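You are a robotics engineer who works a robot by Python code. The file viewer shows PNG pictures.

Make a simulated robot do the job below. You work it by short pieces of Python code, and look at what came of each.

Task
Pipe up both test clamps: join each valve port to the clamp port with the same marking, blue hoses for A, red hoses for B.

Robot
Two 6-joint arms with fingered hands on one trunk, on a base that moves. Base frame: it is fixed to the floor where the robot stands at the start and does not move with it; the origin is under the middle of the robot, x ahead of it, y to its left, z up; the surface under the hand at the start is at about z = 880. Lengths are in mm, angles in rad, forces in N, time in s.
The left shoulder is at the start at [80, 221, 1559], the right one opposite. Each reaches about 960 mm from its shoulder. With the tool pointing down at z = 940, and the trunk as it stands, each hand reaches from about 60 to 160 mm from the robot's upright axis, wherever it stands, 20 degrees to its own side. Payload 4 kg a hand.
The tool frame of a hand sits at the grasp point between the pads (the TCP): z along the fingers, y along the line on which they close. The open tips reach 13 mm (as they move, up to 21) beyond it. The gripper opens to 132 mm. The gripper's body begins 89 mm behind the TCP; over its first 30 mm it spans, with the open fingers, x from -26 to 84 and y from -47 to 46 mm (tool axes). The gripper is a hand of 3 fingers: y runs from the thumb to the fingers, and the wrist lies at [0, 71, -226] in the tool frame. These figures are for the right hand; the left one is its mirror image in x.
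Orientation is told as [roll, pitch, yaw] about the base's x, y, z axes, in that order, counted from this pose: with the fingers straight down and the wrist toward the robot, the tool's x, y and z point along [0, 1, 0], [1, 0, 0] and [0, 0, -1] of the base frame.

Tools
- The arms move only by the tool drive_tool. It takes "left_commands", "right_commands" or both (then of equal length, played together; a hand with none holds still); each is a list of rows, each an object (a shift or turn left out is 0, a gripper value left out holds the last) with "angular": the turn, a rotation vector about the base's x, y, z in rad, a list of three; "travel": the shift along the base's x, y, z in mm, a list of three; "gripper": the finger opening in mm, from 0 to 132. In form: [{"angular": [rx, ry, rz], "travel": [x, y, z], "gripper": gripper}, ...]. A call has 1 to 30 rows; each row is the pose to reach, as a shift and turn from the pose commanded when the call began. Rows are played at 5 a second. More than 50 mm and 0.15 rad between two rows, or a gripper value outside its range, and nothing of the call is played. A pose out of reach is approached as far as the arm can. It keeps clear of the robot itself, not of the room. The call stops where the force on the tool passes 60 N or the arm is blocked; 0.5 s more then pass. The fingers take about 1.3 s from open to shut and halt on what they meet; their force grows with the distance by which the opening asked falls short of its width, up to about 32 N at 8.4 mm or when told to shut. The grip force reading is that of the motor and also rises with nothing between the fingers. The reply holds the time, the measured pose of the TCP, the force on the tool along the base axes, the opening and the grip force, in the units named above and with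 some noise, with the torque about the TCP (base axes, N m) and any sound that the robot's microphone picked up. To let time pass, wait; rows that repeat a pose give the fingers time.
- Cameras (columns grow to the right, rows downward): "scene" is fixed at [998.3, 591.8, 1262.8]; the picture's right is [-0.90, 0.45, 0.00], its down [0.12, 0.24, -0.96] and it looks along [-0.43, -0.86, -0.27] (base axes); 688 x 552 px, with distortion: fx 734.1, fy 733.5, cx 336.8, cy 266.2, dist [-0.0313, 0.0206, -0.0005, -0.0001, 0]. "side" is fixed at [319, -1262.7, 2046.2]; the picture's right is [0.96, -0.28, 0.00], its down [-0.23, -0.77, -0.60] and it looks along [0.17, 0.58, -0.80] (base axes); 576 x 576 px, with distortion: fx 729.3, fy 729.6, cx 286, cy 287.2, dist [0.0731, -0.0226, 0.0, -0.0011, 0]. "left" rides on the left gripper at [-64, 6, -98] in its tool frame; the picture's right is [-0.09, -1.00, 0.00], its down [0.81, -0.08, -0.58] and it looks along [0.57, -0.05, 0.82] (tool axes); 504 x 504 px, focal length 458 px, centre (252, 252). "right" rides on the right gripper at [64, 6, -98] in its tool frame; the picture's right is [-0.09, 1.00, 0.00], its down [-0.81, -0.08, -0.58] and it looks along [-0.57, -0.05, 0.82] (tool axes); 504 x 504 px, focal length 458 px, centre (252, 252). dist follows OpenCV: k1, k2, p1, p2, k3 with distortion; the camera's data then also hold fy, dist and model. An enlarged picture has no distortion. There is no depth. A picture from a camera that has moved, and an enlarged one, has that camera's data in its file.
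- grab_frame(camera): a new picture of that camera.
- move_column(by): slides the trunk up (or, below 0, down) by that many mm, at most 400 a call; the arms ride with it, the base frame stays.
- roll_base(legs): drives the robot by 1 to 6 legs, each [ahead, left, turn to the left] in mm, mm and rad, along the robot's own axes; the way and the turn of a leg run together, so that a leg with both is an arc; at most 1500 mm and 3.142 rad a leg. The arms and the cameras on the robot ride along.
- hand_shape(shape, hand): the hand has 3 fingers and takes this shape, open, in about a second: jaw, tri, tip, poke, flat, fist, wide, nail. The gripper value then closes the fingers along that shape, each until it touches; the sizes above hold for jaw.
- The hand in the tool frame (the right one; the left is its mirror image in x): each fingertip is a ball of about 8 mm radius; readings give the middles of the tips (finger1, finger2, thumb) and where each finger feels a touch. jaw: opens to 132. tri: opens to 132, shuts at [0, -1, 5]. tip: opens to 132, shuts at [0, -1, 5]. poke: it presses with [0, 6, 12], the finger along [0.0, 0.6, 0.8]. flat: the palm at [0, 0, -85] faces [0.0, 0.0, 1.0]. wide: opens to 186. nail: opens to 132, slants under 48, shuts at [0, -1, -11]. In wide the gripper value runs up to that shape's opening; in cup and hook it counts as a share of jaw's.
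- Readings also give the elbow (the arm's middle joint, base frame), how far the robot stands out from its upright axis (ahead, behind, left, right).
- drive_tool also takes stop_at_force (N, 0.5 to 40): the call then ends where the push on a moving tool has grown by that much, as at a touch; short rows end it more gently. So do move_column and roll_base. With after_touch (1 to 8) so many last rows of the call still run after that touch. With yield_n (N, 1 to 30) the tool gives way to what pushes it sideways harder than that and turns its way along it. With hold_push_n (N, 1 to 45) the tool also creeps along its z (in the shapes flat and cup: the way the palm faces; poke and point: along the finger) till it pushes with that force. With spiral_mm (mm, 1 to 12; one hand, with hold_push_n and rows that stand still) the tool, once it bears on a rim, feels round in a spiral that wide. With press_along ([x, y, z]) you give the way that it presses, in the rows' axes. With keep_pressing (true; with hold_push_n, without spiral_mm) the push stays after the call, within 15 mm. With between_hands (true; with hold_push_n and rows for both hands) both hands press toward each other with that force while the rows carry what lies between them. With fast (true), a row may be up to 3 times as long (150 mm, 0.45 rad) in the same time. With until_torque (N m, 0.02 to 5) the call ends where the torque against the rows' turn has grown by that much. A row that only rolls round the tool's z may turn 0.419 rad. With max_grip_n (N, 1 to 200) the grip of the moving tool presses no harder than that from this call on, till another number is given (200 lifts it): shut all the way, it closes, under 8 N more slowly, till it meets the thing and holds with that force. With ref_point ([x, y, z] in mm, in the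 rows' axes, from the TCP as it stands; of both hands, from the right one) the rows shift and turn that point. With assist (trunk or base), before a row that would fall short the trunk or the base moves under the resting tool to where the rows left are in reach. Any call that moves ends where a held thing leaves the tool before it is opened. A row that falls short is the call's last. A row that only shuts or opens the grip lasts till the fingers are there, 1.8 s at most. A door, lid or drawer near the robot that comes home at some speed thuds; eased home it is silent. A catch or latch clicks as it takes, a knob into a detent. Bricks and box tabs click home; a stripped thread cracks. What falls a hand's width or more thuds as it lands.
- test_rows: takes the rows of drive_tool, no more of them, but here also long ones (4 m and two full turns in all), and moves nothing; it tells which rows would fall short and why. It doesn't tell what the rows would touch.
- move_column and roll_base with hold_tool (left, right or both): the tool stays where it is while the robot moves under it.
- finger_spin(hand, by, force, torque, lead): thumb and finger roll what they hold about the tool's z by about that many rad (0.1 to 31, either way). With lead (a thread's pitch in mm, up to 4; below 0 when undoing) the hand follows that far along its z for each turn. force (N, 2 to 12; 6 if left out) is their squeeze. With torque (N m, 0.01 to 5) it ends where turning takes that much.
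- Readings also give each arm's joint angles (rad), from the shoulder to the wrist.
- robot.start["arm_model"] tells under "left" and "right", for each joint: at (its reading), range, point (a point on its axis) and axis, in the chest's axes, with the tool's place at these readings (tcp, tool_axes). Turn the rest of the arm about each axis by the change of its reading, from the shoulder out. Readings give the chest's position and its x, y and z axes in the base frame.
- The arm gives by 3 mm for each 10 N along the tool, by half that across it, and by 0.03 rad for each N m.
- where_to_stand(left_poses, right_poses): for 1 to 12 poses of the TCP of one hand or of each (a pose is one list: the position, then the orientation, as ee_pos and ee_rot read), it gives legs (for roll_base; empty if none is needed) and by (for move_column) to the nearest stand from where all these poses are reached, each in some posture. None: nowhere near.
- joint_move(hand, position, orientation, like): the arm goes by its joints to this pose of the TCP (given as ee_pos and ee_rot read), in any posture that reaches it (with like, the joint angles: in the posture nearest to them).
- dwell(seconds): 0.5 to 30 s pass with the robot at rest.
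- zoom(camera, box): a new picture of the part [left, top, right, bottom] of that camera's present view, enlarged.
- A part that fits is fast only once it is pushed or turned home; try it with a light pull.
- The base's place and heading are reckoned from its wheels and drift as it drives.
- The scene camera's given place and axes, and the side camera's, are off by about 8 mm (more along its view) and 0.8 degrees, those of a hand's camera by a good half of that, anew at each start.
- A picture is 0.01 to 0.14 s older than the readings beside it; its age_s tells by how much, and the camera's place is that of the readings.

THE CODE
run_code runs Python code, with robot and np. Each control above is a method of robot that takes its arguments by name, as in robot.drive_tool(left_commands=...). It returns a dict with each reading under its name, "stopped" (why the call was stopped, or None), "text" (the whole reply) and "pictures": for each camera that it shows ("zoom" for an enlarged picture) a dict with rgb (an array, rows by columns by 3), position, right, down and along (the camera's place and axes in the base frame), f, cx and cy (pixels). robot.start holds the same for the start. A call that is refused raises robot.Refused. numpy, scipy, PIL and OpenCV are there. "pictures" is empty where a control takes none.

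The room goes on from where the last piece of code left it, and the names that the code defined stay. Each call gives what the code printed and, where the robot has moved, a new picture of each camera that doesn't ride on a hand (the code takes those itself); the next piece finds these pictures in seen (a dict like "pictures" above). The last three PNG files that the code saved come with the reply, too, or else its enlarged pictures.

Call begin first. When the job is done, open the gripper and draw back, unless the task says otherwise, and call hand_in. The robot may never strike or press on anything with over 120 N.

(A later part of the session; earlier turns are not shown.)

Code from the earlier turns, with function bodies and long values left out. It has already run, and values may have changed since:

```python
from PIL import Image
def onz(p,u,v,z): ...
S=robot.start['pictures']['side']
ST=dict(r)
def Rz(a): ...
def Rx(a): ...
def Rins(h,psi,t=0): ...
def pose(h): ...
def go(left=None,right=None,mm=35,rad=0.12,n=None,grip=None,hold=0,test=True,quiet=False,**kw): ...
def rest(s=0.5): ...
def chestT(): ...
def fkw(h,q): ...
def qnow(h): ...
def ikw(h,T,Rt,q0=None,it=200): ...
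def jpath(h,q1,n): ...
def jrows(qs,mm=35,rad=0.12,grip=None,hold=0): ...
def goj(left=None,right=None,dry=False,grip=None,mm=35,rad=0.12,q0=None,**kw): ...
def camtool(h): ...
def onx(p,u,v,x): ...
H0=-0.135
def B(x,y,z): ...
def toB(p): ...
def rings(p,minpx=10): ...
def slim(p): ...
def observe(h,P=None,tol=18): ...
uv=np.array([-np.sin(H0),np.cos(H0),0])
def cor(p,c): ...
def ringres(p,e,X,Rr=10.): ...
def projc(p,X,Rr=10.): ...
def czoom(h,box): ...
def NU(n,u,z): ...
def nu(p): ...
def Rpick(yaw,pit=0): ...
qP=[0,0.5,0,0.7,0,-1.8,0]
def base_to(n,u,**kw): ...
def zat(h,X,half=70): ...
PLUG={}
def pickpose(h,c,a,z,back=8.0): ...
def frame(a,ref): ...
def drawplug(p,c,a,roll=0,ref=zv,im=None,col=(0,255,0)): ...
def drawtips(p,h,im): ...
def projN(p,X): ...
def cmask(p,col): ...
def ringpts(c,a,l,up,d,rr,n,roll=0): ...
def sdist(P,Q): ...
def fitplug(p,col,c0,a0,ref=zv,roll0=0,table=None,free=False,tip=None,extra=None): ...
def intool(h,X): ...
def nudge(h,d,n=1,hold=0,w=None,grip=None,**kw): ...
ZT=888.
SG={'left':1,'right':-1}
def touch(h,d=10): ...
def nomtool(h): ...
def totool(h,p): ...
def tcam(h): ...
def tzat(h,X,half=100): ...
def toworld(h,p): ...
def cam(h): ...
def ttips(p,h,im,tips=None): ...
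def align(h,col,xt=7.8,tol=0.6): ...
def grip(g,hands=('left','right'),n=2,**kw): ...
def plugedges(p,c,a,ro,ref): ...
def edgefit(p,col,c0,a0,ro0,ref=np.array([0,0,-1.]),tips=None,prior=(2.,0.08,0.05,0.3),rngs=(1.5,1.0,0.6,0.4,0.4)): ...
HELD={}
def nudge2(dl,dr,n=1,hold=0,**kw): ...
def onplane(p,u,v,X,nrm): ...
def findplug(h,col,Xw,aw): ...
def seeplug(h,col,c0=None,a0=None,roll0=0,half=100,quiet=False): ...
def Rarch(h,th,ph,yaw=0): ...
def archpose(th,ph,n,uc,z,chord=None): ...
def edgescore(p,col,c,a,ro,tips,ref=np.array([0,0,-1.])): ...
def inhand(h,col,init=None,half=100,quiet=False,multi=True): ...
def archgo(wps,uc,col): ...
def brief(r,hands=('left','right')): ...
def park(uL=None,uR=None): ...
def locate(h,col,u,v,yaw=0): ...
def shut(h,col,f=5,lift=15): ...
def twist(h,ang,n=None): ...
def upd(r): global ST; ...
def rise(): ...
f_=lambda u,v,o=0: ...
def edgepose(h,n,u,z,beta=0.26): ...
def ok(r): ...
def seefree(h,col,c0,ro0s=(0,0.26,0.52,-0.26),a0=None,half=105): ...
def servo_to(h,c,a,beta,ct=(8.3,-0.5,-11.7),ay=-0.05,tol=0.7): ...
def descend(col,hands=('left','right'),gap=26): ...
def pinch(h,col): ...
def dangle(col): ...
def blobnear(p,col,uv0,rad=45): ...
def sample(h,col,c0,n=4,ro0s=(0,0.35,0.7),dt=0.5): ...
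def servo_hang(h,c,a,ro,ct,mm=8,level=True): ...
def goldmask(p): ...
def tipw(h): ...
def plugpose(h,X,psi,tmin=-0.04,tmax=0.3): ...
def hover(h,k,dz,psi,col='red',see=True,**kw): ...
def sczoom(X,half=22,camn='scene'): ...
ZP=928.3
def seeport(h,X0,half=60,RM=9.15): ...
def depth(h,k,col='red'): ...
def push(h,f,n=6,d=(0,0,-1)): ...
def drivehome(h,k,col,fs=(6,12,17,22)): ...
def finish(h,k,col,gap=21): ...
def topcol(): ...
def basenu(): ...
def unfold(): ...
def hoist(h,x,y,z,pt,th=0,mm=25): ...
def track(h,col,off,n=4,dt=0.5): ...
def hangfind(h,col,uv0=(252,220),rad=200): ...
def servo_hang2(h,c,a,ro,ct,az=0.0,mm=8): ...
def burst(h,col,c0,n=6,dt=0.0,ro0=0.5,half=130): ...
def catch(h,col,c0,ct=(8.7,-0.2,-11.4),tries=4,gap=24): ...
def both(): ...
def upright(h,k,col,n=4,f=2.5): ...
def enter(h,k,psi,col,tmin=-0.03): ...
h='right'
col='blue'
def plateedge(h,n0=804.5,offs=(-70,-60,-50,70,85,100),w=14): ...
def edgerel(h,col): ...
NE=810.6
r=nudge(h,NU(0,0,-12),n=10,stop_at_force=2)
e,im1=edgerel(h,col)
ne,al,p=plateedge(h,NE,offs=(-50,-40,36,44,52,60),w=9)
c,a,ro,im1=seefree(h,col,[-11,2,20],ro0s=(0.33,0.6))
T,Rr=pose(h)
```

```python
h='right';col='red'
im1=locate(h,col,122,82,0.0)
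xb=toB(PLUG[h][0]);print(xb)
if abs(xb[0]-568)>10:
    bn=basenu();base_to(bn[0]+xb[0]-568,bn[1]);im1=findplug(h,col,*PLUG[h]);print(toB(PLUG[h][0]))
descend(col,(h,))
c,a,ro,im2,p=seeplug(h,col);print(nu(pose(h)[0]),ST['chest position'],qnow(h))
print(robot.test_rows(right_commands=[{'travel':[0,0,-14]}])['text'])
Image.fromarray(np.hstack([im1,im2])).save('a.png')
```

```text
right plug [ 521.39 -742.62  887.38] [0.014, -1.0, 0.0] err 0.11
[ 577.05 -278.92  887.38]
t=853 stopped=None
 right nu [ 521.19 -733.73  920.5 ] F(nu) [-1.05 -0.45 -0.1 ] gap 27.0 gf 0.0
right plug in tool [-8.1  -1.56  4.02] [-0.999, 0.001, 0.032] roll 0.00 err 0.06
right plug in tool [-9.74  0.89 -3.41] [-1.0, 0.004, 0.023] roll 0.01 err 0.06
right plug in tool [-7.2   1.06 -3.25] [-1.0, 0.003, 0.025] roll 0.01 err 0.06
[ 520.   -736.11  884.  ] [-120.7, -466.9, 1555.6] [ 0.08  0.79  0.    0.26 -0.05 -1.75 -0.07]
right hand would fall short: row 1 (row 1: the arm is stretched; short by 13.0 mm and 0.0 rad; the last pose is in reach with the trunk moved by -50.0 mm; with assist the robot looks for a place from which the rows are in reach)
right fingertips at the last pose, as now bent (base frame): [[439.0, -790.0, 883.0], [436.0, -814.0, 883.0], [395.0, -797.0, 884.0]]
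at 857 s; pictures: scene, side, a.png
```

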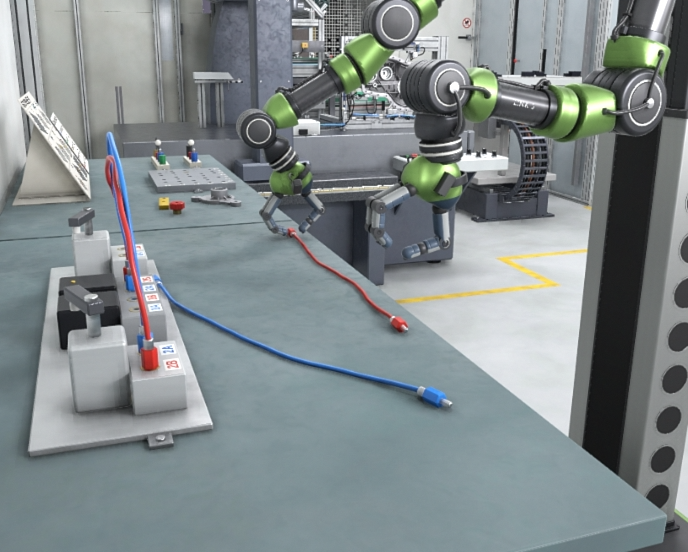

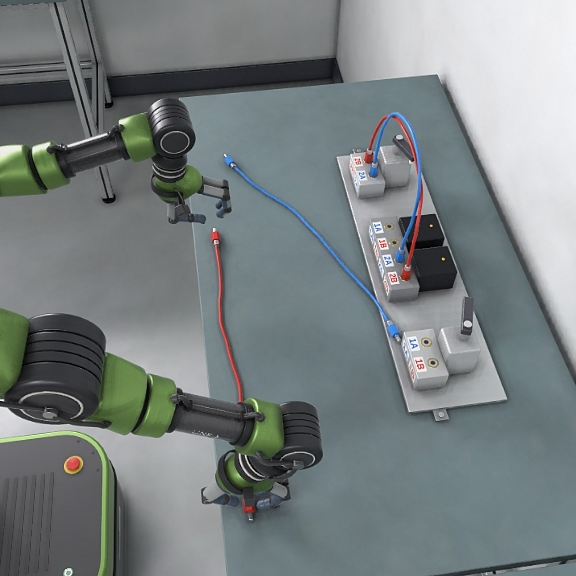

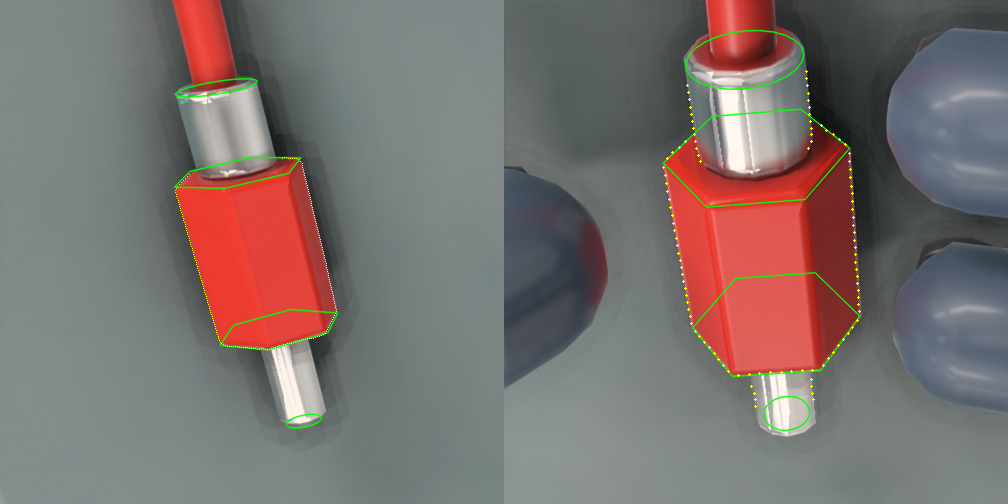

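```python
nudge(h,[0,0,3],n=1)
r=upd(robot.move_column(by=-20,hold_tool='both'));print(r['stopped'],qnow(h))
align(h,col,xt=8.3);align(h,col,xt=8.3,tol=0.9)
im1=pinch(h,col)
c=HELD[h][0]
if c[2]<-8.5:
    r=upd(robot.roll_base(legs=[[180,20,float(H0-ST['robot x, y, heading'][2])],[40,75,0]]));print(basenu(),r['stopped'])
    im2=inhand(h,col,multi=False);print(nu(pose(h)[0]),ST['right_fingertips'])
    Image.fromarray(np.hstack([im2,cam(h)['rgb']])).save('a.png')
```

```text
None [ 0.08  0.64  0.    0.63 -0.05 -1.97 -0.08]
right plug in tool [-7.68  2.03  1.56] [-1.0, 0.004, 0.027] roll 0.00 err 0.06
right plug in tool [-8.13 -0.6   0.54] [-1.0, 0.002, 0.03] roll 0.00 err 0.07
right touch False [418.4, -798.9, 878.9] [0.3, -0.1, 0.5]
right plug in tool [ -7.63  -0.8  -10.76] [-1.0, 0.001, 0.03] roll -0.00 err 0.06
[[12.2, 13.3, -10.9], [-12.0, 14.4, -11.0], [0.7, -16.2, -12.0]] 13.4 4.5
right held [ -8.24  -0.66 -10.22] [-0.998, -0.064, 0.022] roll -0.06 err 0.08 score 4288 tip [-33.48  -2.28  -9.65] gap 12.8
[ 156.68 -376.34    0.  ] None
right held [-8.16 -0.72 -9.25] [-0.998, -0.055, 0.037] roll -0.07 err 0.07 score 3833 tip [-33.4  -2.1  -8.3] gap 12.7
[ 733.86 -648.53  889.  ] [[12.2, 13.3, -10.9], [-12.6, 15.2, -10.3], [0.1, -14.5, -12.7]]
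at 870 s; pictures: scene, side, a.png
```

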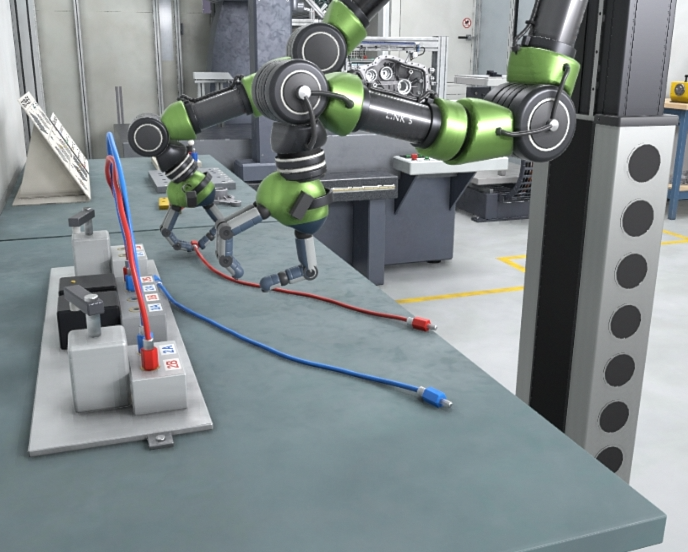

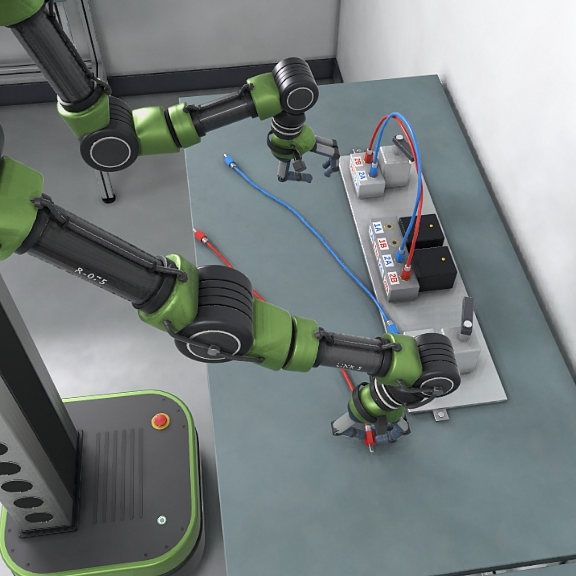

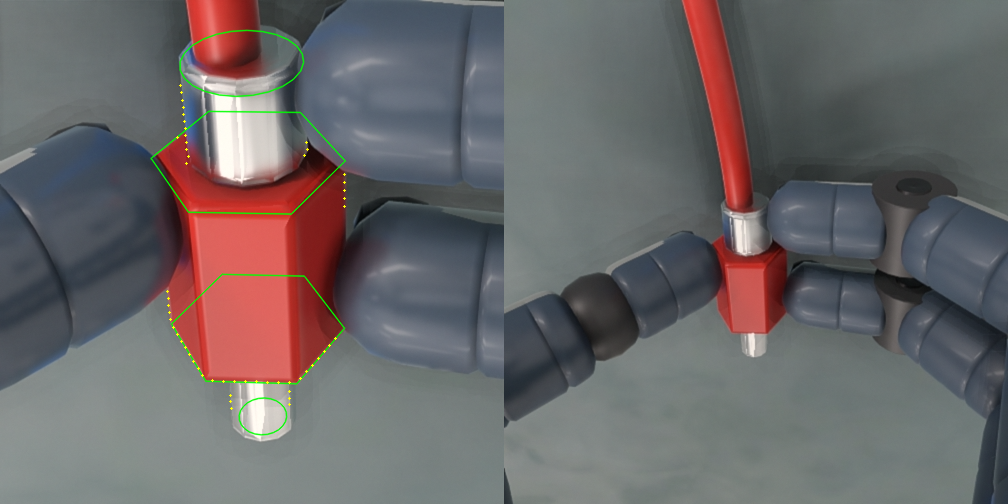

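```python
ok(go(right=edgepose(h,822,-655,905,0.33),mm=16,rad=0.07,quiet=True,stop_at_force=5))
im1=inhand(h,col,multi=False);p=cam(h)
Image.fromarray(np.hstack([im1,p['rgb']])).save('a.png')
```

```text
right held [-8.37 -0.97 -9.13] [-0.998, -0.057, 0.032] roll -0.07 err 0.05 score 3869 tip [-33.62  -2.41  -8.3 ] gap 12.7
at 874 s; pictures: scene, side, a.png
```

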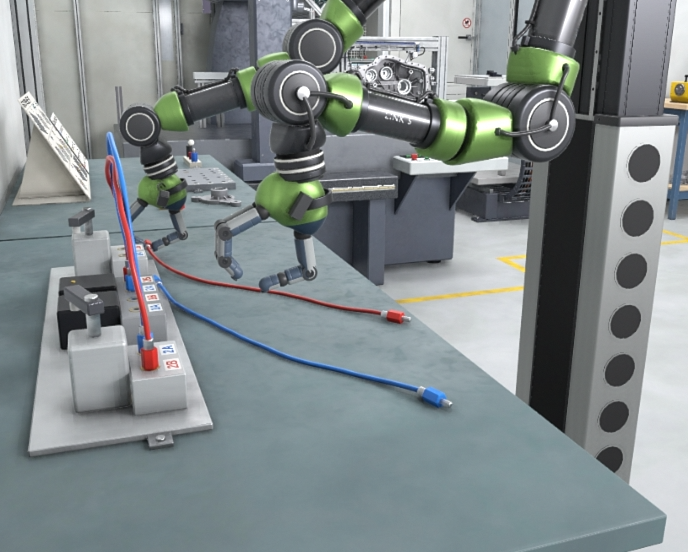

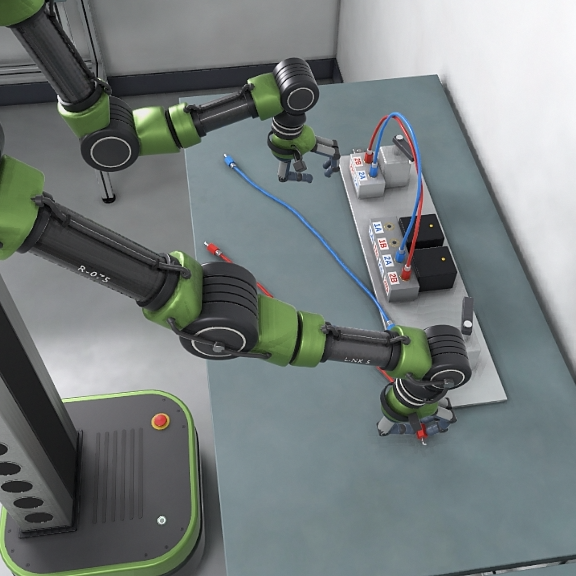

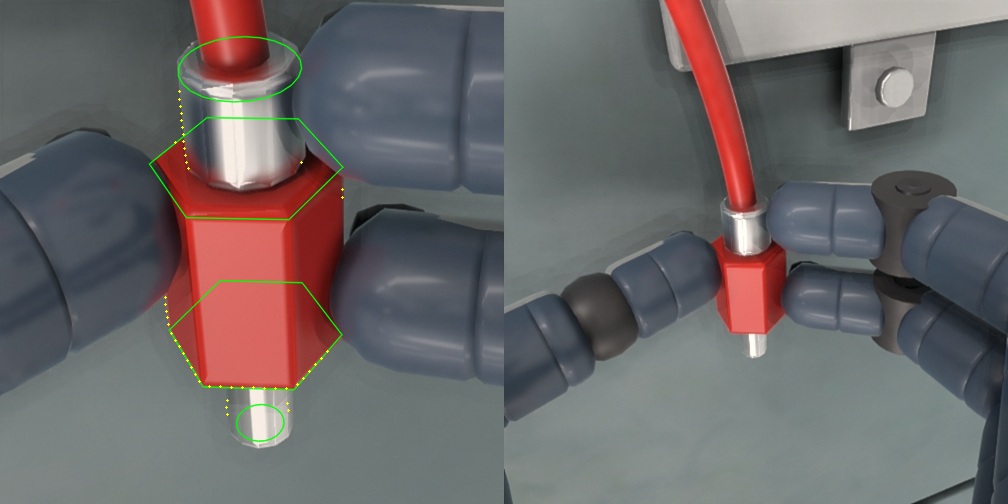

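```python
print('corner top',nu(onz(p,172,66,888)),nu(onz(p,162,5,888)),'end edge',nu(onz(p,400,30,888)),nu(onz(p,500,14,888)))
z=robot.zoom(camera='side',box=[370,320,500,450])['pictures']['zoom'];Image.fromarray(z['rgb']).save('a.png')
for nm,(u_,v_,z_) in {'plate corner':(409,412,888),'block corner bottom':(417,391,888),'c1B':(433,363,ZP),'c1A':(427,342,ZP)}.items():
    try: print(nm,nu(onz(S,u_,v_,z_)))
    except Exception as ex: print(ex)
```

```text
corner top [ 815.75 -606.68  888.  ] [ 815.58 -595.09  888.  ] end edge [ 871.38 -605.48  888.  ] [ 900.29 -604.8   888.  ]
plate corner [ 790.63 -649.73  888.  ]
block corner bottom [ 815.35 -611.43  888.  ]
c1B [ 846.51 -581.94  928.3 ]
c1A [ 847.88 -537.55  928.3 ]
at 874 s; pictures: a.png
```

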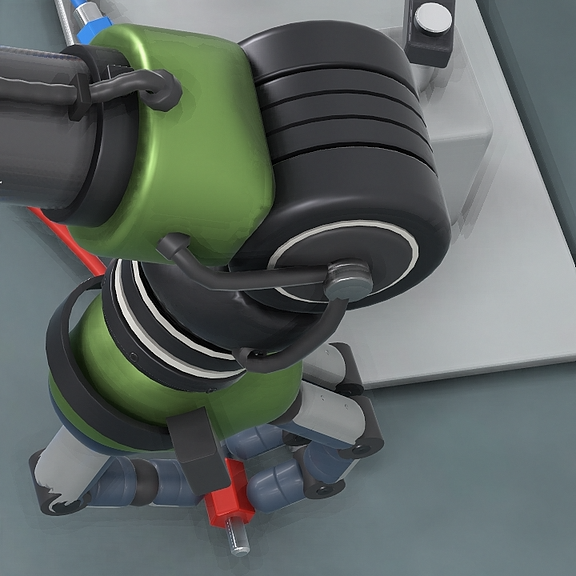

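```python
bn=basenu();base_to(bn[0]+35,bn[1])
ok(go(right=edgepose(h,872,-650,907,0.36),mm=10,rad=0.07,quiet=True,stop_at_force=5))
ok(go(right=edgepose(h,826,-628,905,0.36),mm=12,rad=0.07,quiet=True,stop_at_force=5))
im1=inhand(h,col,multi=False);p=cam(h)
Image.fromarray(np.hstack([im1,p['rgb']])).save('a.png')
```

```text
base [ 192.72 -380.93    0.  ] -0.133 None
t=880 stopped=stopped in row 4 (right hand): the held thing left the tool; the commanded pose is now the measured one
 right nu [ 848.23 -627.95  896.1 ] F(nu) [-0.52  0.13  0.1 ] gap 1.2 gf 0.0
Traceback (most recent call last):
  File "code157", line 3, in <module>
    ok(go(right=edgepose(h,826,-628,905,0.36),mm=12,rad=0.07,quiet=True,stop_at_force=5))
    ~~^^^^^^^^^^^^^^^^^^^^^^^^^^^^^^^^^^^^^^^^^^^^^^^^^^^^^^^^^^^^^^^^^^^^^^^^^^^^^^^^^^^
  File "code61", line 3, in ok
    if r['stopped']: raise RuntimeError(r['stopped'])
                     ^^^^^^^^^^^^^^^^^^^^^^^^^^^^^^^^
RuntimeError: stopped in row 4 (right hand): the held thing left the tool; the commanded pose is now the measured one
at 880 s; pictures: scene, side
```

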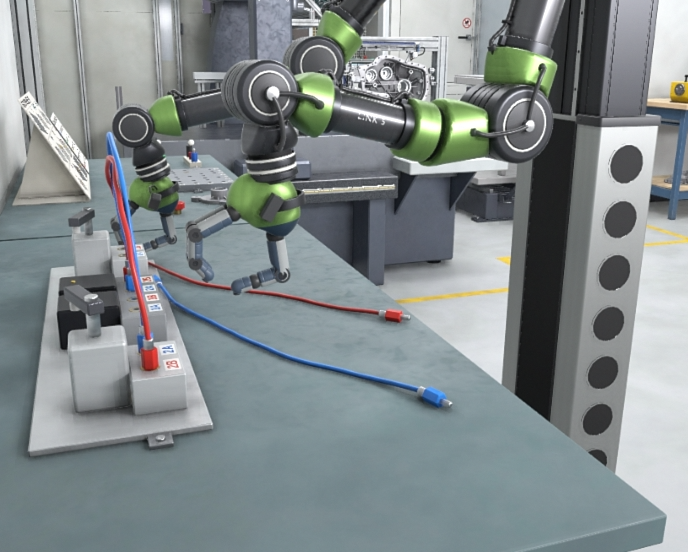

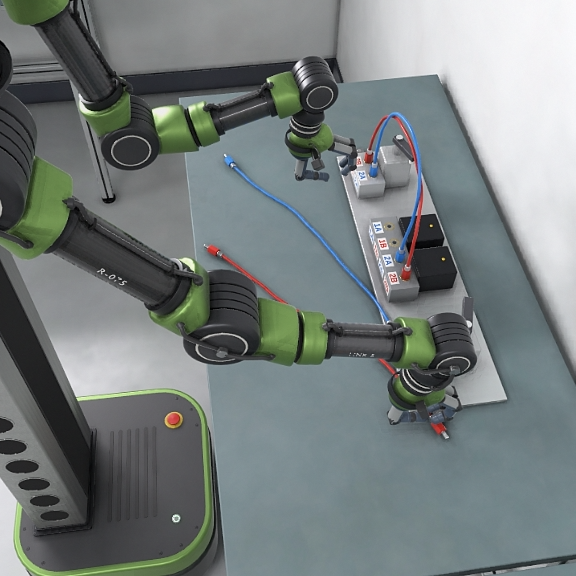

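```python
HELD.pop(h,None)
ok(nudge(h,NU(-5,0,30),n=3,grip=26))
T,Rr=pose('left');ok(nudge('left',NU(-40,0,30),n=3))
p=cam(h);Image.fromarray(p['rgb']).save('a.png')
```

```text
at 883 s; pictures: scene, side, a.png
```

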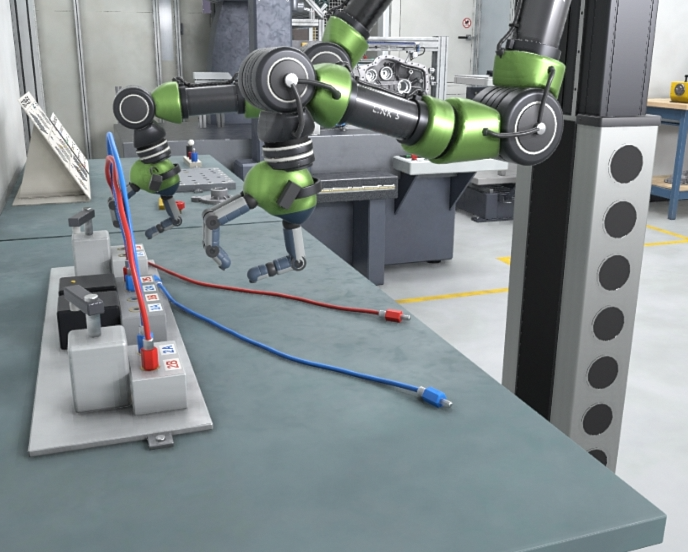

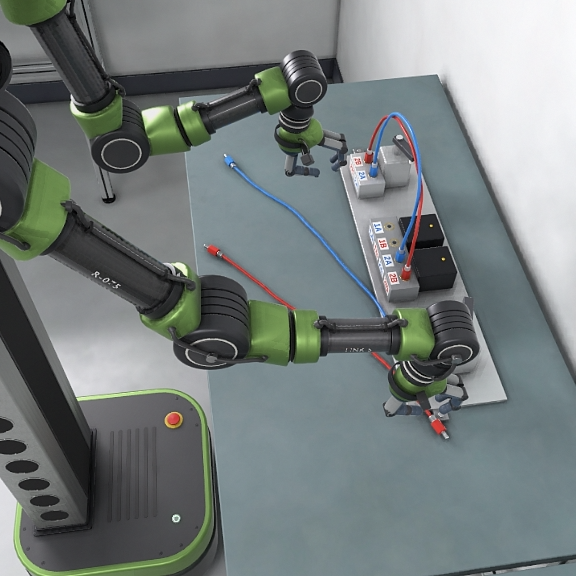

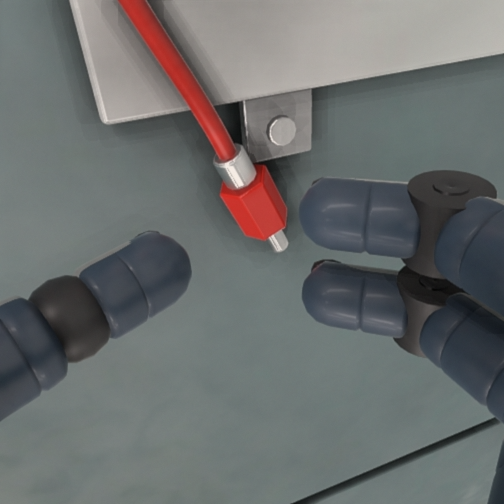

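```python
X=onz(p,253,203,ZT);T,Rr=pose(h);c0=Rr.T@(X-T)
c,a,ro,im1=seefree(h,col,c0,ro0s=(0,0.35,0.7),a0=Rr.T@(Rz(0.45)@-uv));REDN=(T+Rr@c,Rr@a)
print('screw',nu(onz(p,282,130,885)),'tab',nu(onz(p,247,164,883)),nu(onz(p,311,150,883)),'corner',nu(onz(p,104,123,888)))
ok(go(left=(B(420,190,1030),Rpick(H0+0.3,-0.55)),mm=35,rad=0.1,dry=False) if False else goj(left=(B(400,170,1100),Rpick(H0+0.3,-0.3)),dry=True) or ST)
z=robot.zoom(camera='scene',box=[340,270,460,366])['pictures']['zoom'];z2=robot.zoom(camera='side',box=[170,210,270,310])['pictures']['zoom']
Image.fromarray(im1).save('a.png');Image.fromarray(z['rgb']).save('b.png');Image.fromarray(z2['rgb']).save('c.png')
```

```text
right free plug tool [-15.47   0.62  43.94] [-0.922, 0.299, 0.245] roll 0.34 err 0.05 score 5093 | nu [ 859.7  -642.97  888.76] [0.408, -0.904, -0.125]
screw [ 872.12 -619.97  885.  ] tab [ 859.52 -630.74  883.  ] [ 884.28 -630.1   883.  ] corner [ 815.25 -607.45  888.  ]
Traceback (most recent call last):
  File "code159", line 4, in <module>
    ok(go(left=(B(420,190,1030),Rpick(H0+0.3,-0.55)),mm=35,rad=0.1,dry=False) if False else goj(left=(B(400,170,1100),Rpick(H0+0.3,-0.3)),dry=True) or ST)
                                                                                            ~~~^^^^^^^^^^^^^^^^^^^^^^^^^^^^^^^^^^^^^^^^^^^^^^^^^^^^
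  File "code8", line 42, in goj
    if e>1: raise RuntimeError('no ik %s %s %.1f'%(h,q,e))
            ^^^^^^^^^^^^^^^^^^^^^^^^^^^^^^^^^^^^^^^^^^^^^^
RuntimeError: no ik left [-0.08  0.01  0.    2.41  0.41 -2.01  0.73] 287.6
at 883 s; pictures: 1522_zoom.png
```

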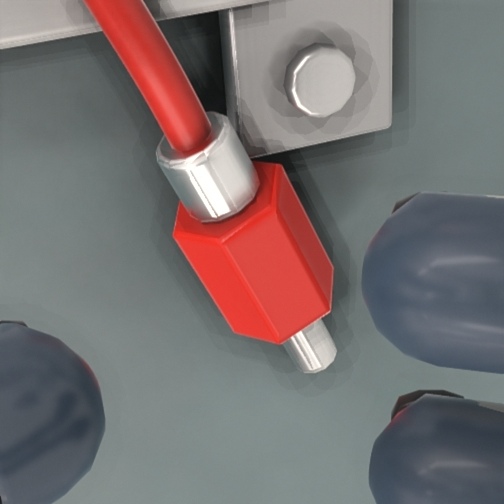

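```python
T,Rr=pose('right');ok(go(right=(NU(780,-660,990),Rpick(H0,-0.55)),mm=25,quiet=True))
base_to(-70,-500)
topcol();park()
p=cam('left');Image.fromarray(p['rgb']).save('a.png')
```

```text
base [ -66.95 -500.46    0.  ] -0.133 None
t=889 stopped=None
 left nu [ 504.32 -220.13 1016.9 ] F(nu) [-0.15  0.38  0.  ] gap 25.7 gf 0.0
 right nu [ 503.39 -782.47 1014.6 ] F(nu) [-0.56  0.43 -0.4 ] gap 25.0 gf 0.0
at 889 s; pictures: scene, side, a.png
```

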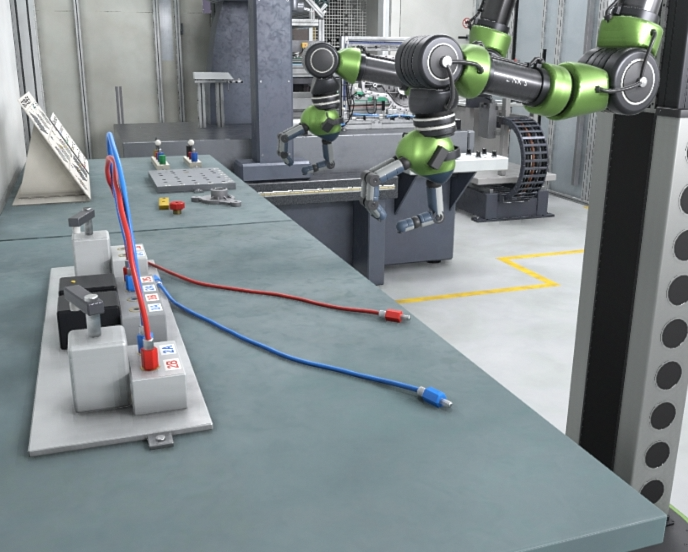

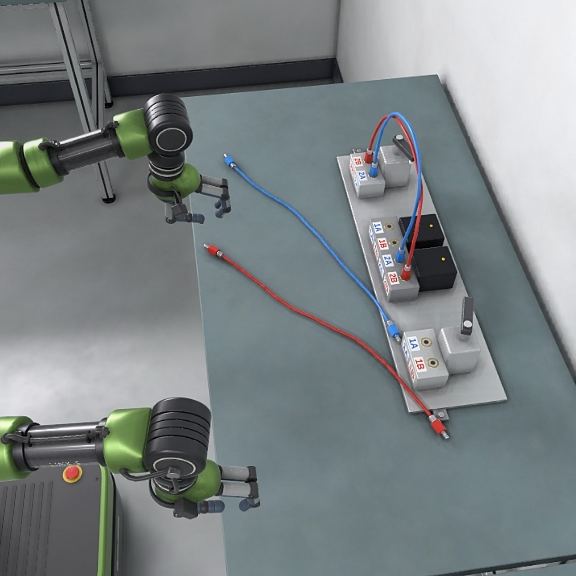

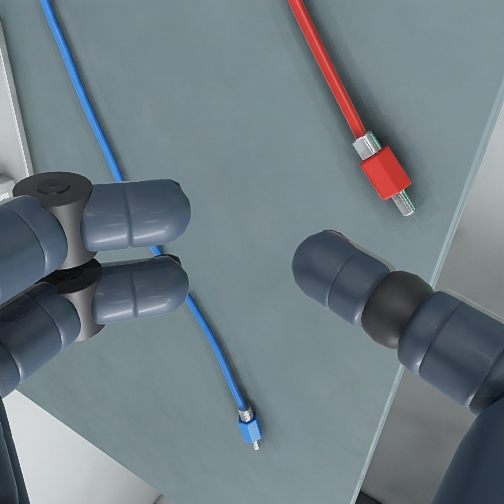

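```python
h='left';col='red'
im1=locate(h,col,385,174,0.85)
print('edge',nu(onz(p,502,88,880)),nu(onz(p,462,195,880)),nu(onz(p,432,277,880)),nu(onz(p,360,478,880)))
c,a=PLUG[h];print(toB(c));yaw=np.arctan2(-nu(a)[0],nu(a)[1]);print(yaw)
for z in (922,880):
    q,e,P=ikw(h,*pickpose(h,c,a,z+30*(z<900),back=8.3),qP);print(z,q,e)
for b in (0.52,1.05,1.57,2.0):
    q,e,P=ikw(h,NU(445,-175,920),Rarch(h,0,b,yaw),qP);print(b,q,e)
Image.fromarray(im1).save('a.png')
```

```text
left plug [ 496.61 -195.12  887.96] [-0.743, 0.669, 0.001] err 0.09
edge [ 459.91 -244.72  880.  ] [ 458.66 -192.91  880.  ] [ 457.1  -141.71  880.  ] [449.82  62.13 880.  ]
[564.17 304.22 887.96]
0.8376535788989976
922 [ 0.23  0.57  0.    0.68  0.39 -1.84  0.59] 0.026779126904357783
880 [ 0.23  0.61  0.    0.58  0.38 -1.78  0.57] 0.01889247271494459
0.52 [ 0.15  0.06  0.    1.44  0.11 -1.65  0.68] 0.015430614202190657
1.05 [-0.06 -0.11  0.    1.46 -0.3  -1.14  0.99] 0.00033081641093210095
1.57 [-0.24 -0.06  0.    1.06 -1.09 -0.86  1.77] 0.0021981518757794344
2.0 [-0.27  0.1   0.    0.59 -1.77 -1.03  2.44] 24.49019572777059
at 889 s; pictures: a.png
```

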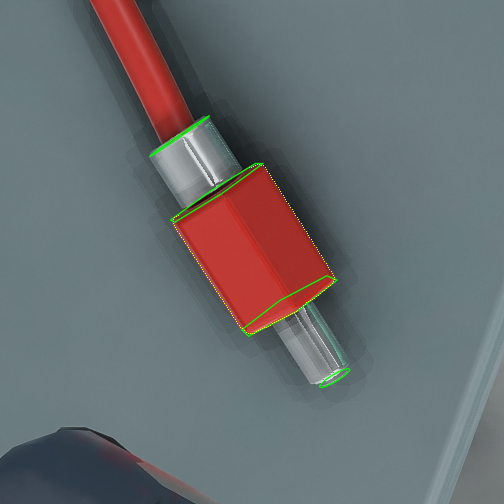

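```python
descend(col,(h,))
print(qnow(h),robot.test_rows(left_commands=[{'travel':[0,0,-14]}])['text'][:200])
c,a,ro,im2,p=seeplug(h,col)
Image.fromarray(im2).save('a.png')
```

```text
t=892 stopped=None
 left nu [ 500.91 -201.01  919.4 ] F(nu) [-0.32  0.16  0.  ] gap 25.7 gf 0.0
left plug in tool [6.77 2.73 2.28] [0.999, 0.004, 0.032] roll 0.01 err 0.06
left plug in tool [ 8.49  0.19 -1.86] [0.999, 0.001, 0.035] roll 0.01 err 0.07
[ 0.23  0.59  0.    0.63  0.39 -1.81  0.58] every row is in reach
left fingertips at the last pose, as now bent (base frame): [[495.0, -262.0, 884.0], [480.0, -244.0, 884.0], [455.0, -281.0, 886.0]]
left plug in tool [ 8.47  0.19 -1.9 ] [0.999, 0.001, 0.036] roll 0.01 err 0.07
at 896 s; pictures: scene, side, a.png
```

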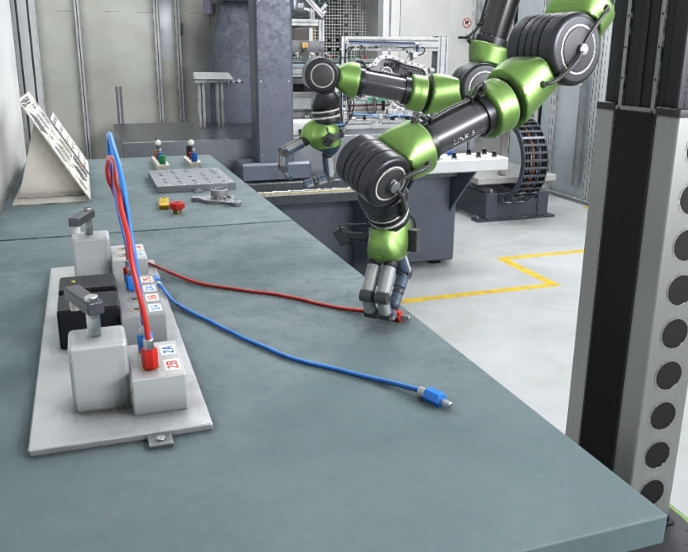

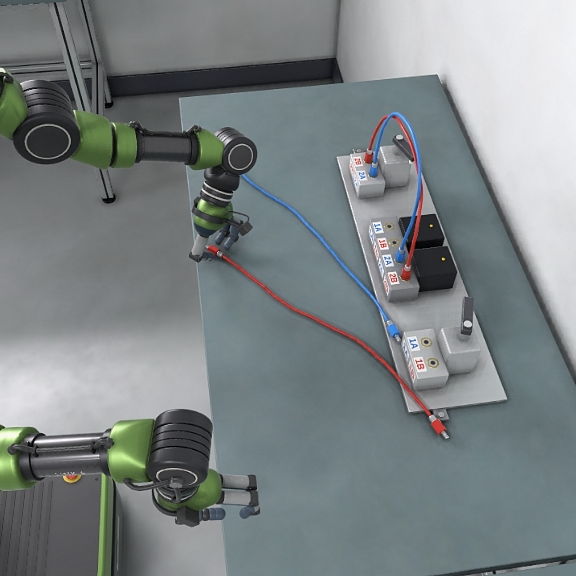

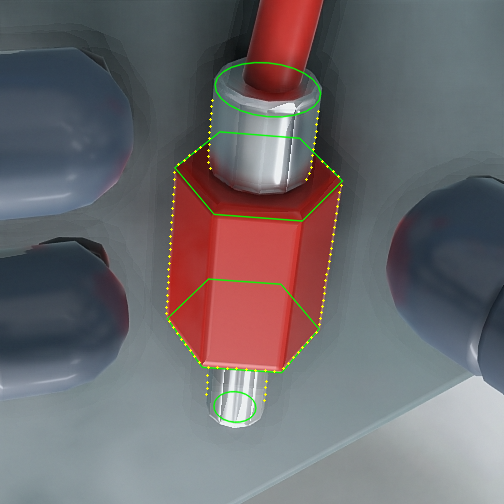

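```python
im1=pinch(h,col)
if HELD[h][0][2]<-8.3:
    nudge(h,[0,0,-5],n=1)
    bn=basenu();base_to(bn[0]-45,bn[1]-14)
    im2=inhand(h,col,multi=False);T,Rr=pose(h);print(nu(T+Rr@HELD[h][0]),qnow(h));p=cam(h)
    Image.fromarray(np.hstack([im2,p['rgb']])).save('a.png')
```

```text
left touch False [472.2, -266.4, 878.9] [-0.3, -0.1, 0.9]
left plug in tool [  8.84   0.3  -10.57] [1.0, 0.0, 0.029] roll 0.01 err 0.06
[[-12.2, 14.0, -10.9], [12.1, 15.4, -10.3], [0.2, -16.1, -12.9]] 12.6 4.5
left held [10.17 -0.77 -9.01] [0.998, -0.061, 0.005] roll 0.08 err 0.08 score 3601 tip [35.42 -2.32 -8.88] gap 12.3
base [-111.41 -512.66    0.  ] -0.133 None
left held [ 9.48 -0.57 -9.  ] [0.997, -0.043, 0.058] roll 0.07 err 0.09 score 3784 tip [34.72 -1.65 -7.55] gap 12.3
[ 453.32 -210.02  890.46] [ 0.23  0.61  0.    0.59  0.39 -1.79  0.57]
at 904 s; pictures: scene, side, a.png
```

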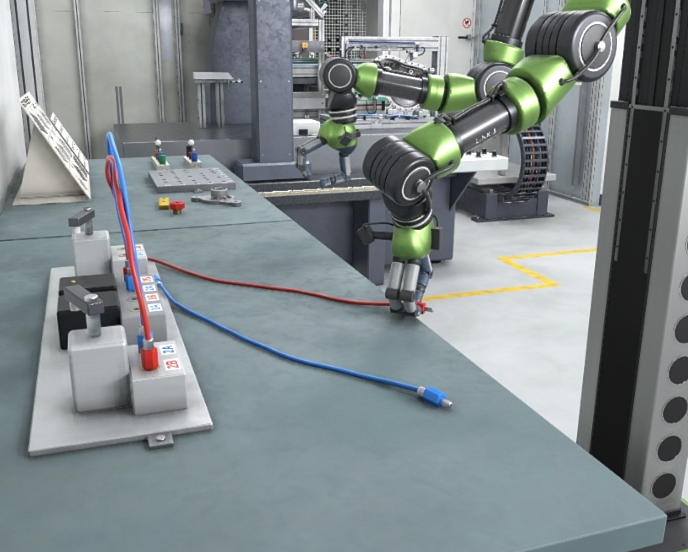

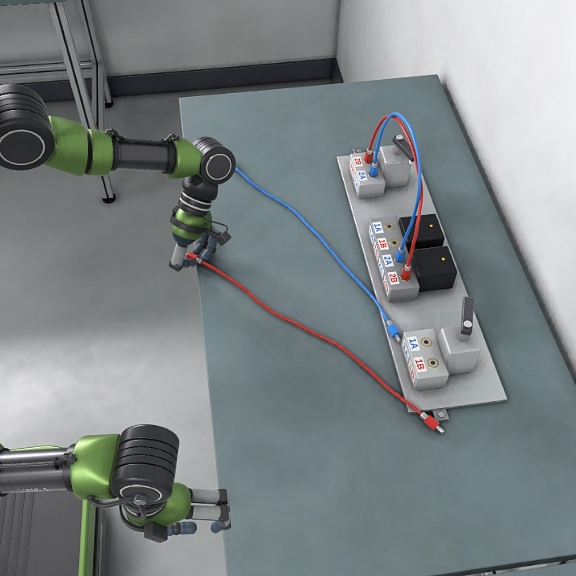

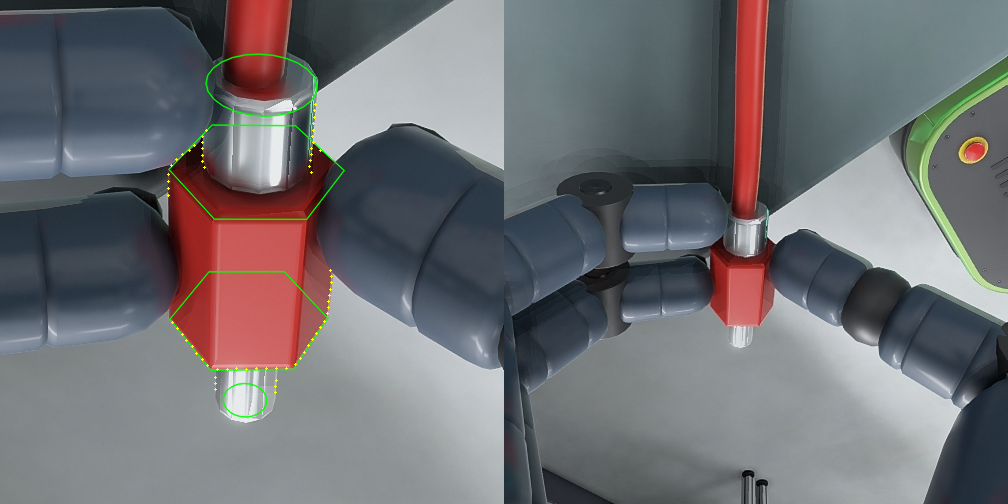

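```python
E=[nu(onz(p,u_,v_,880)) for u_,v_ in ((272,209),(380,140),(500,64))];print(E)
ne=E[0][0];T,Rr=pose(h);cn=nu(T+Rr@HELD[h][0]);d=(ne-22)-cn[0];print(cn,d)
ok(nudge(h,NU(d,d*0.25,0),n=3,stop_at_force=3))
r=nudge(h,[0,0,-6],n=5,stop_at_force=2);print(r['stopped'])
im2=inhand(h,col,multi=False);T,Rr=pose(h);print(nu(T+Rr@HELD[h][0]),qnow(h));p=cam(h)
Image.fromarray(np.hstack([im2,p['rgb']])).save('a.png')
```

```text
[array([ 460.87, -227.01,  880.  ]), array([ 461.09, -260.38,  880.  ]), array([ 461.14, -291.07,  880.  ])]
[ 453.32 -210.02  890.46] -14.442664605204868
None
left held [ 9.36 -0.8  -9.45] [0.998, -0.053, 0.044] roll 0.09 err 0.08 score 3636 tip [34.6  -2.14 -8.33] gap 12.2
[ 437.06 -215.99  887.19] [ 0.23  0.54  0.    0.69  0.39 -1.82  0.59]
at 907 s; pictures: scene, side, a.png
```

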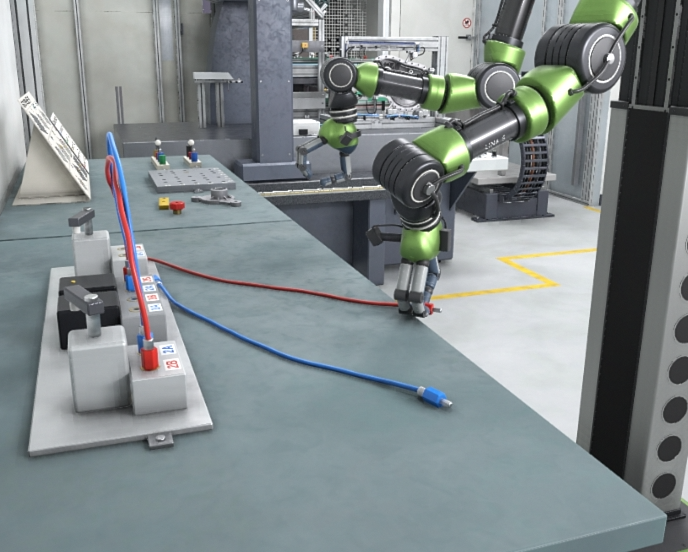

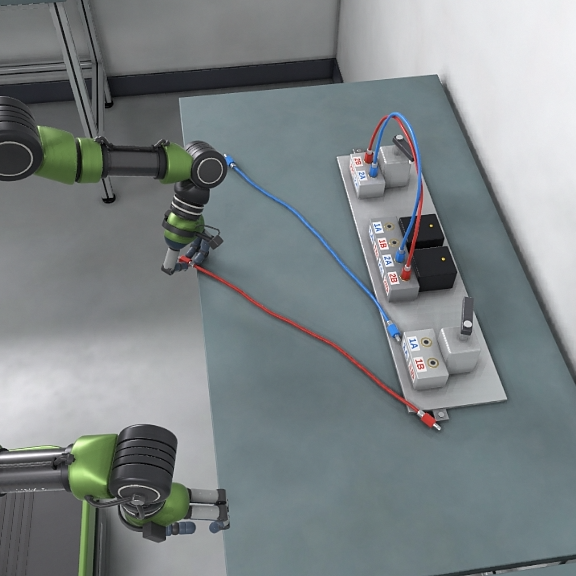

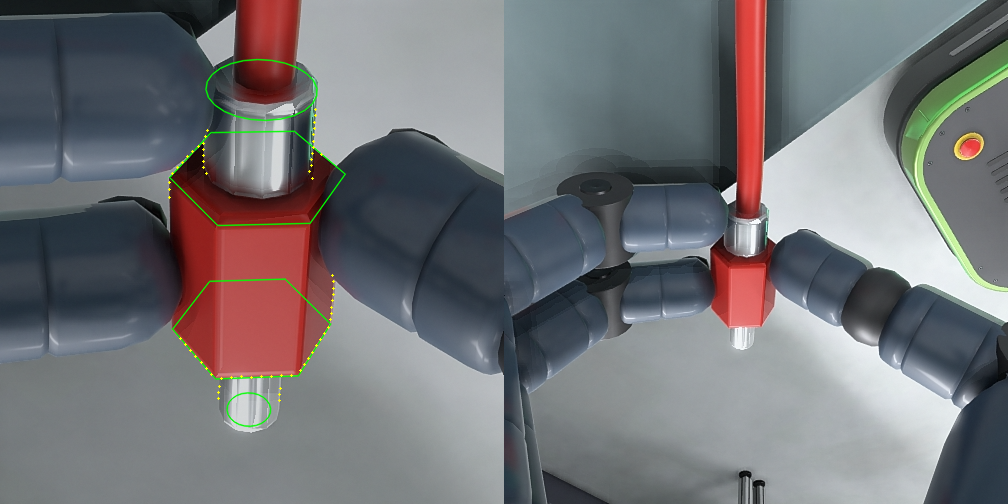

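```python
c0=HELD[h][0].copy()
r=upd(robot.drive_tool(left_commands=[{'gripper':16}]*3+[{'gripper':20}]*2+[{'gripper':26}]*2));HELD.pop(h,None)
rest(1.0)
c,a,ro,im1=seefree(h,col,c0+[0,0,9],ro0s=(0,0.35,0.7),a0=np.array([0.98,0,0.2]))
Image.fromarray(np.hstack([im1,cam(h)['rgb']])).save('a.png')
```

```text
left free plug tool [ 9.13 -0.21 -0.8 ] [0.977, -0.053, 0.208] roll -0.01 err 0.07 score 5194 | nu [ 437.56 -215.74  878.53] [-0.763, 0.613, -0.204]
at 910 s; pictures: scene, side, a.png
```

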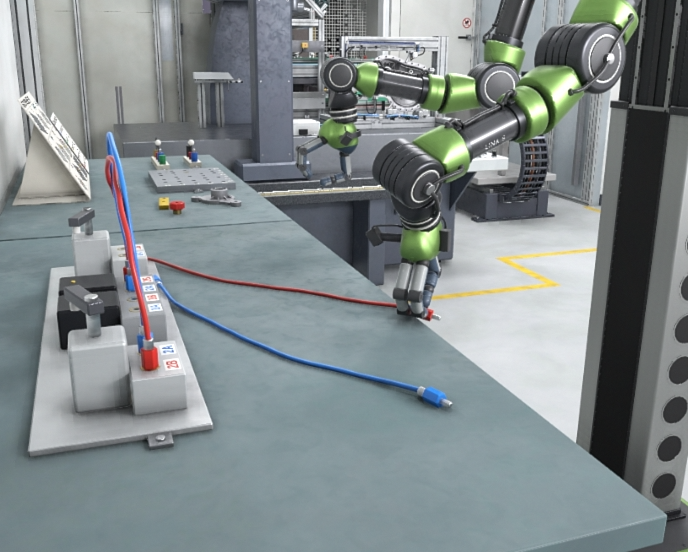

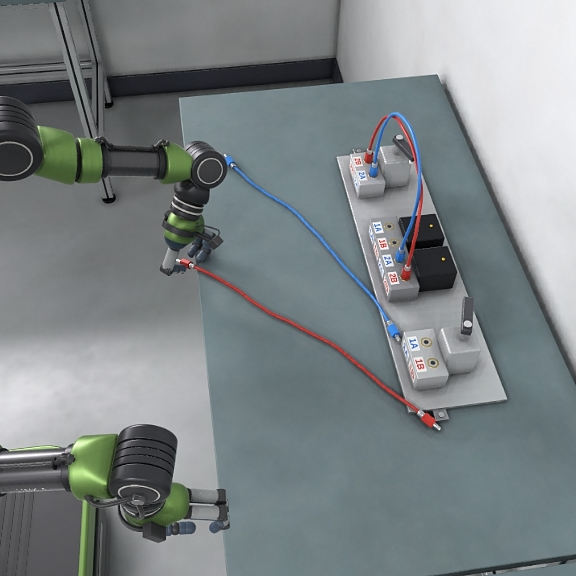

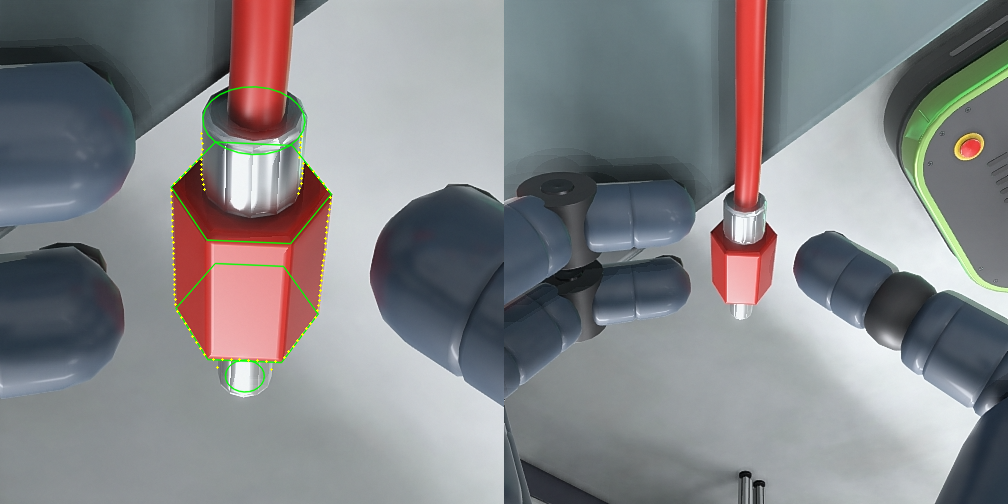

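```python
T,Rr=pose(h);cw=T+Rr@c;aw=Rr@a/np.linalg.norm(a)
def Raxis(h,aw,beta):
    x=aw*SG[h];z0=np.array([0,0,-1.]);z0=z0-x*(z0@x);z0/=np.linalg.norm(z0);y0=np.cross(z0,x)
    z=z0*np.cos(beta)+y0*np.sin(beta);return np.array([x,np.cross(z,x),z]).T
print(np.round(Raxis(h,aw,0)-Rr,2))
ok(go(left=(T+[0,0,35],None),mm=12,quiet=True,grip=34))
for b in (0.3,0.6,1.05,1.57):
    R1=Raxis(h,aw,b);print(b,ikw(h,cw-R1@np.array([9,0,30.]),R1,None)[:2])
R1=Raxis(h,aw,1.57);print(ikw(h,cw-R1@np.array([9,0,-11.]),R1,None)[:2],ST['chest position'])
```

```text
[[-0.03 -0.04  0.15]
 [-0.05  0.04 -0.15]
 [-0.21  0.01  0.02]]
0.3 (array([ 0.22,  0.15,  0.  ,  1.39,  0.4 , -1.73,  0.65]), np.float64(0.04728858906231326))
0.6 (array([ 0.09,  0.  ,  0.  ,  1.52,  0.21, -1.45,  0.77]), np.float64(0.008817627061959536))
1.05 (array([-0.16, -0.09,  0.  ,  1.44, -0.24, -1.01,  1.18]), np.float64(0.12679737501691998))
1.57 (array([-0.38,  0.09,  0.  ,  0.85, -1.16, -0.86,  2.15]), np.float64(0.004229036999334588))
(array([-0.27,  0.13,  0.  ,  0.79, -1.21, -0.77,  2.12]), np.float64(0.005516312043939175)) [-172.7, -492.4, 1554.9]
at 911 s; pictures: scene, side
```

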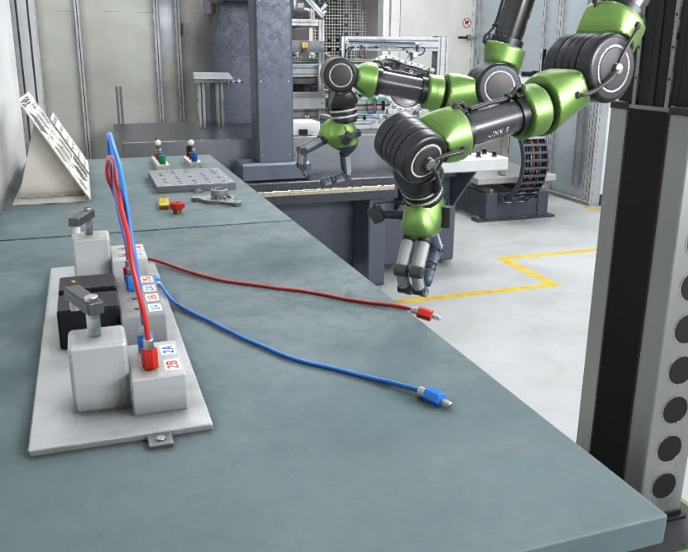

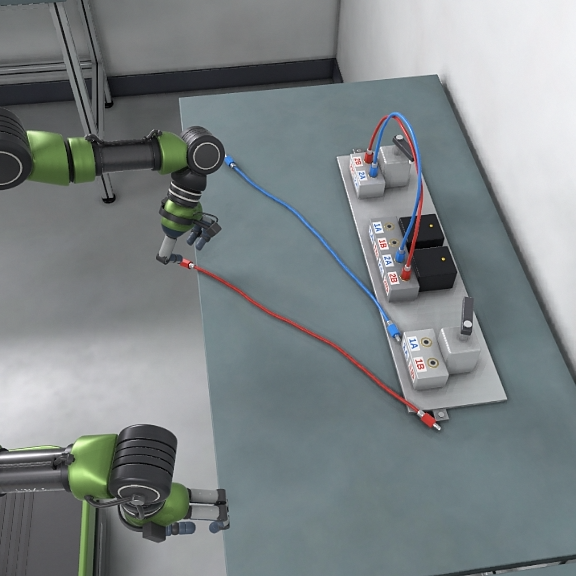

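```python
for b in (0.5,1.05,1.57):
    R1=Raxis(h,aw,b);ok(go(left=(cw-R1@np.array([9,0,30.]),R1),mm=20,rad=0.1,quiet=True))
c,a,ro,im1=seefree(h,col,[9,0,30],ro0s=(0.2,0.52,0.8),a0=np.array([1.,0,0]))
Image.fromarray(np.hstack([im1,cam(h)['rgb']])).save('a.png')
```

```text
left free plug tool [ 9.05 -0.95 32.01] [1.0, 0.007, 0.017] roll 0.51 err 0.06 score 4754 | nu [ 437.5  -215.62  877.73] [-0.755, 0.626, -0.193]
at 917 s; pictures: scene, side, a.png
```

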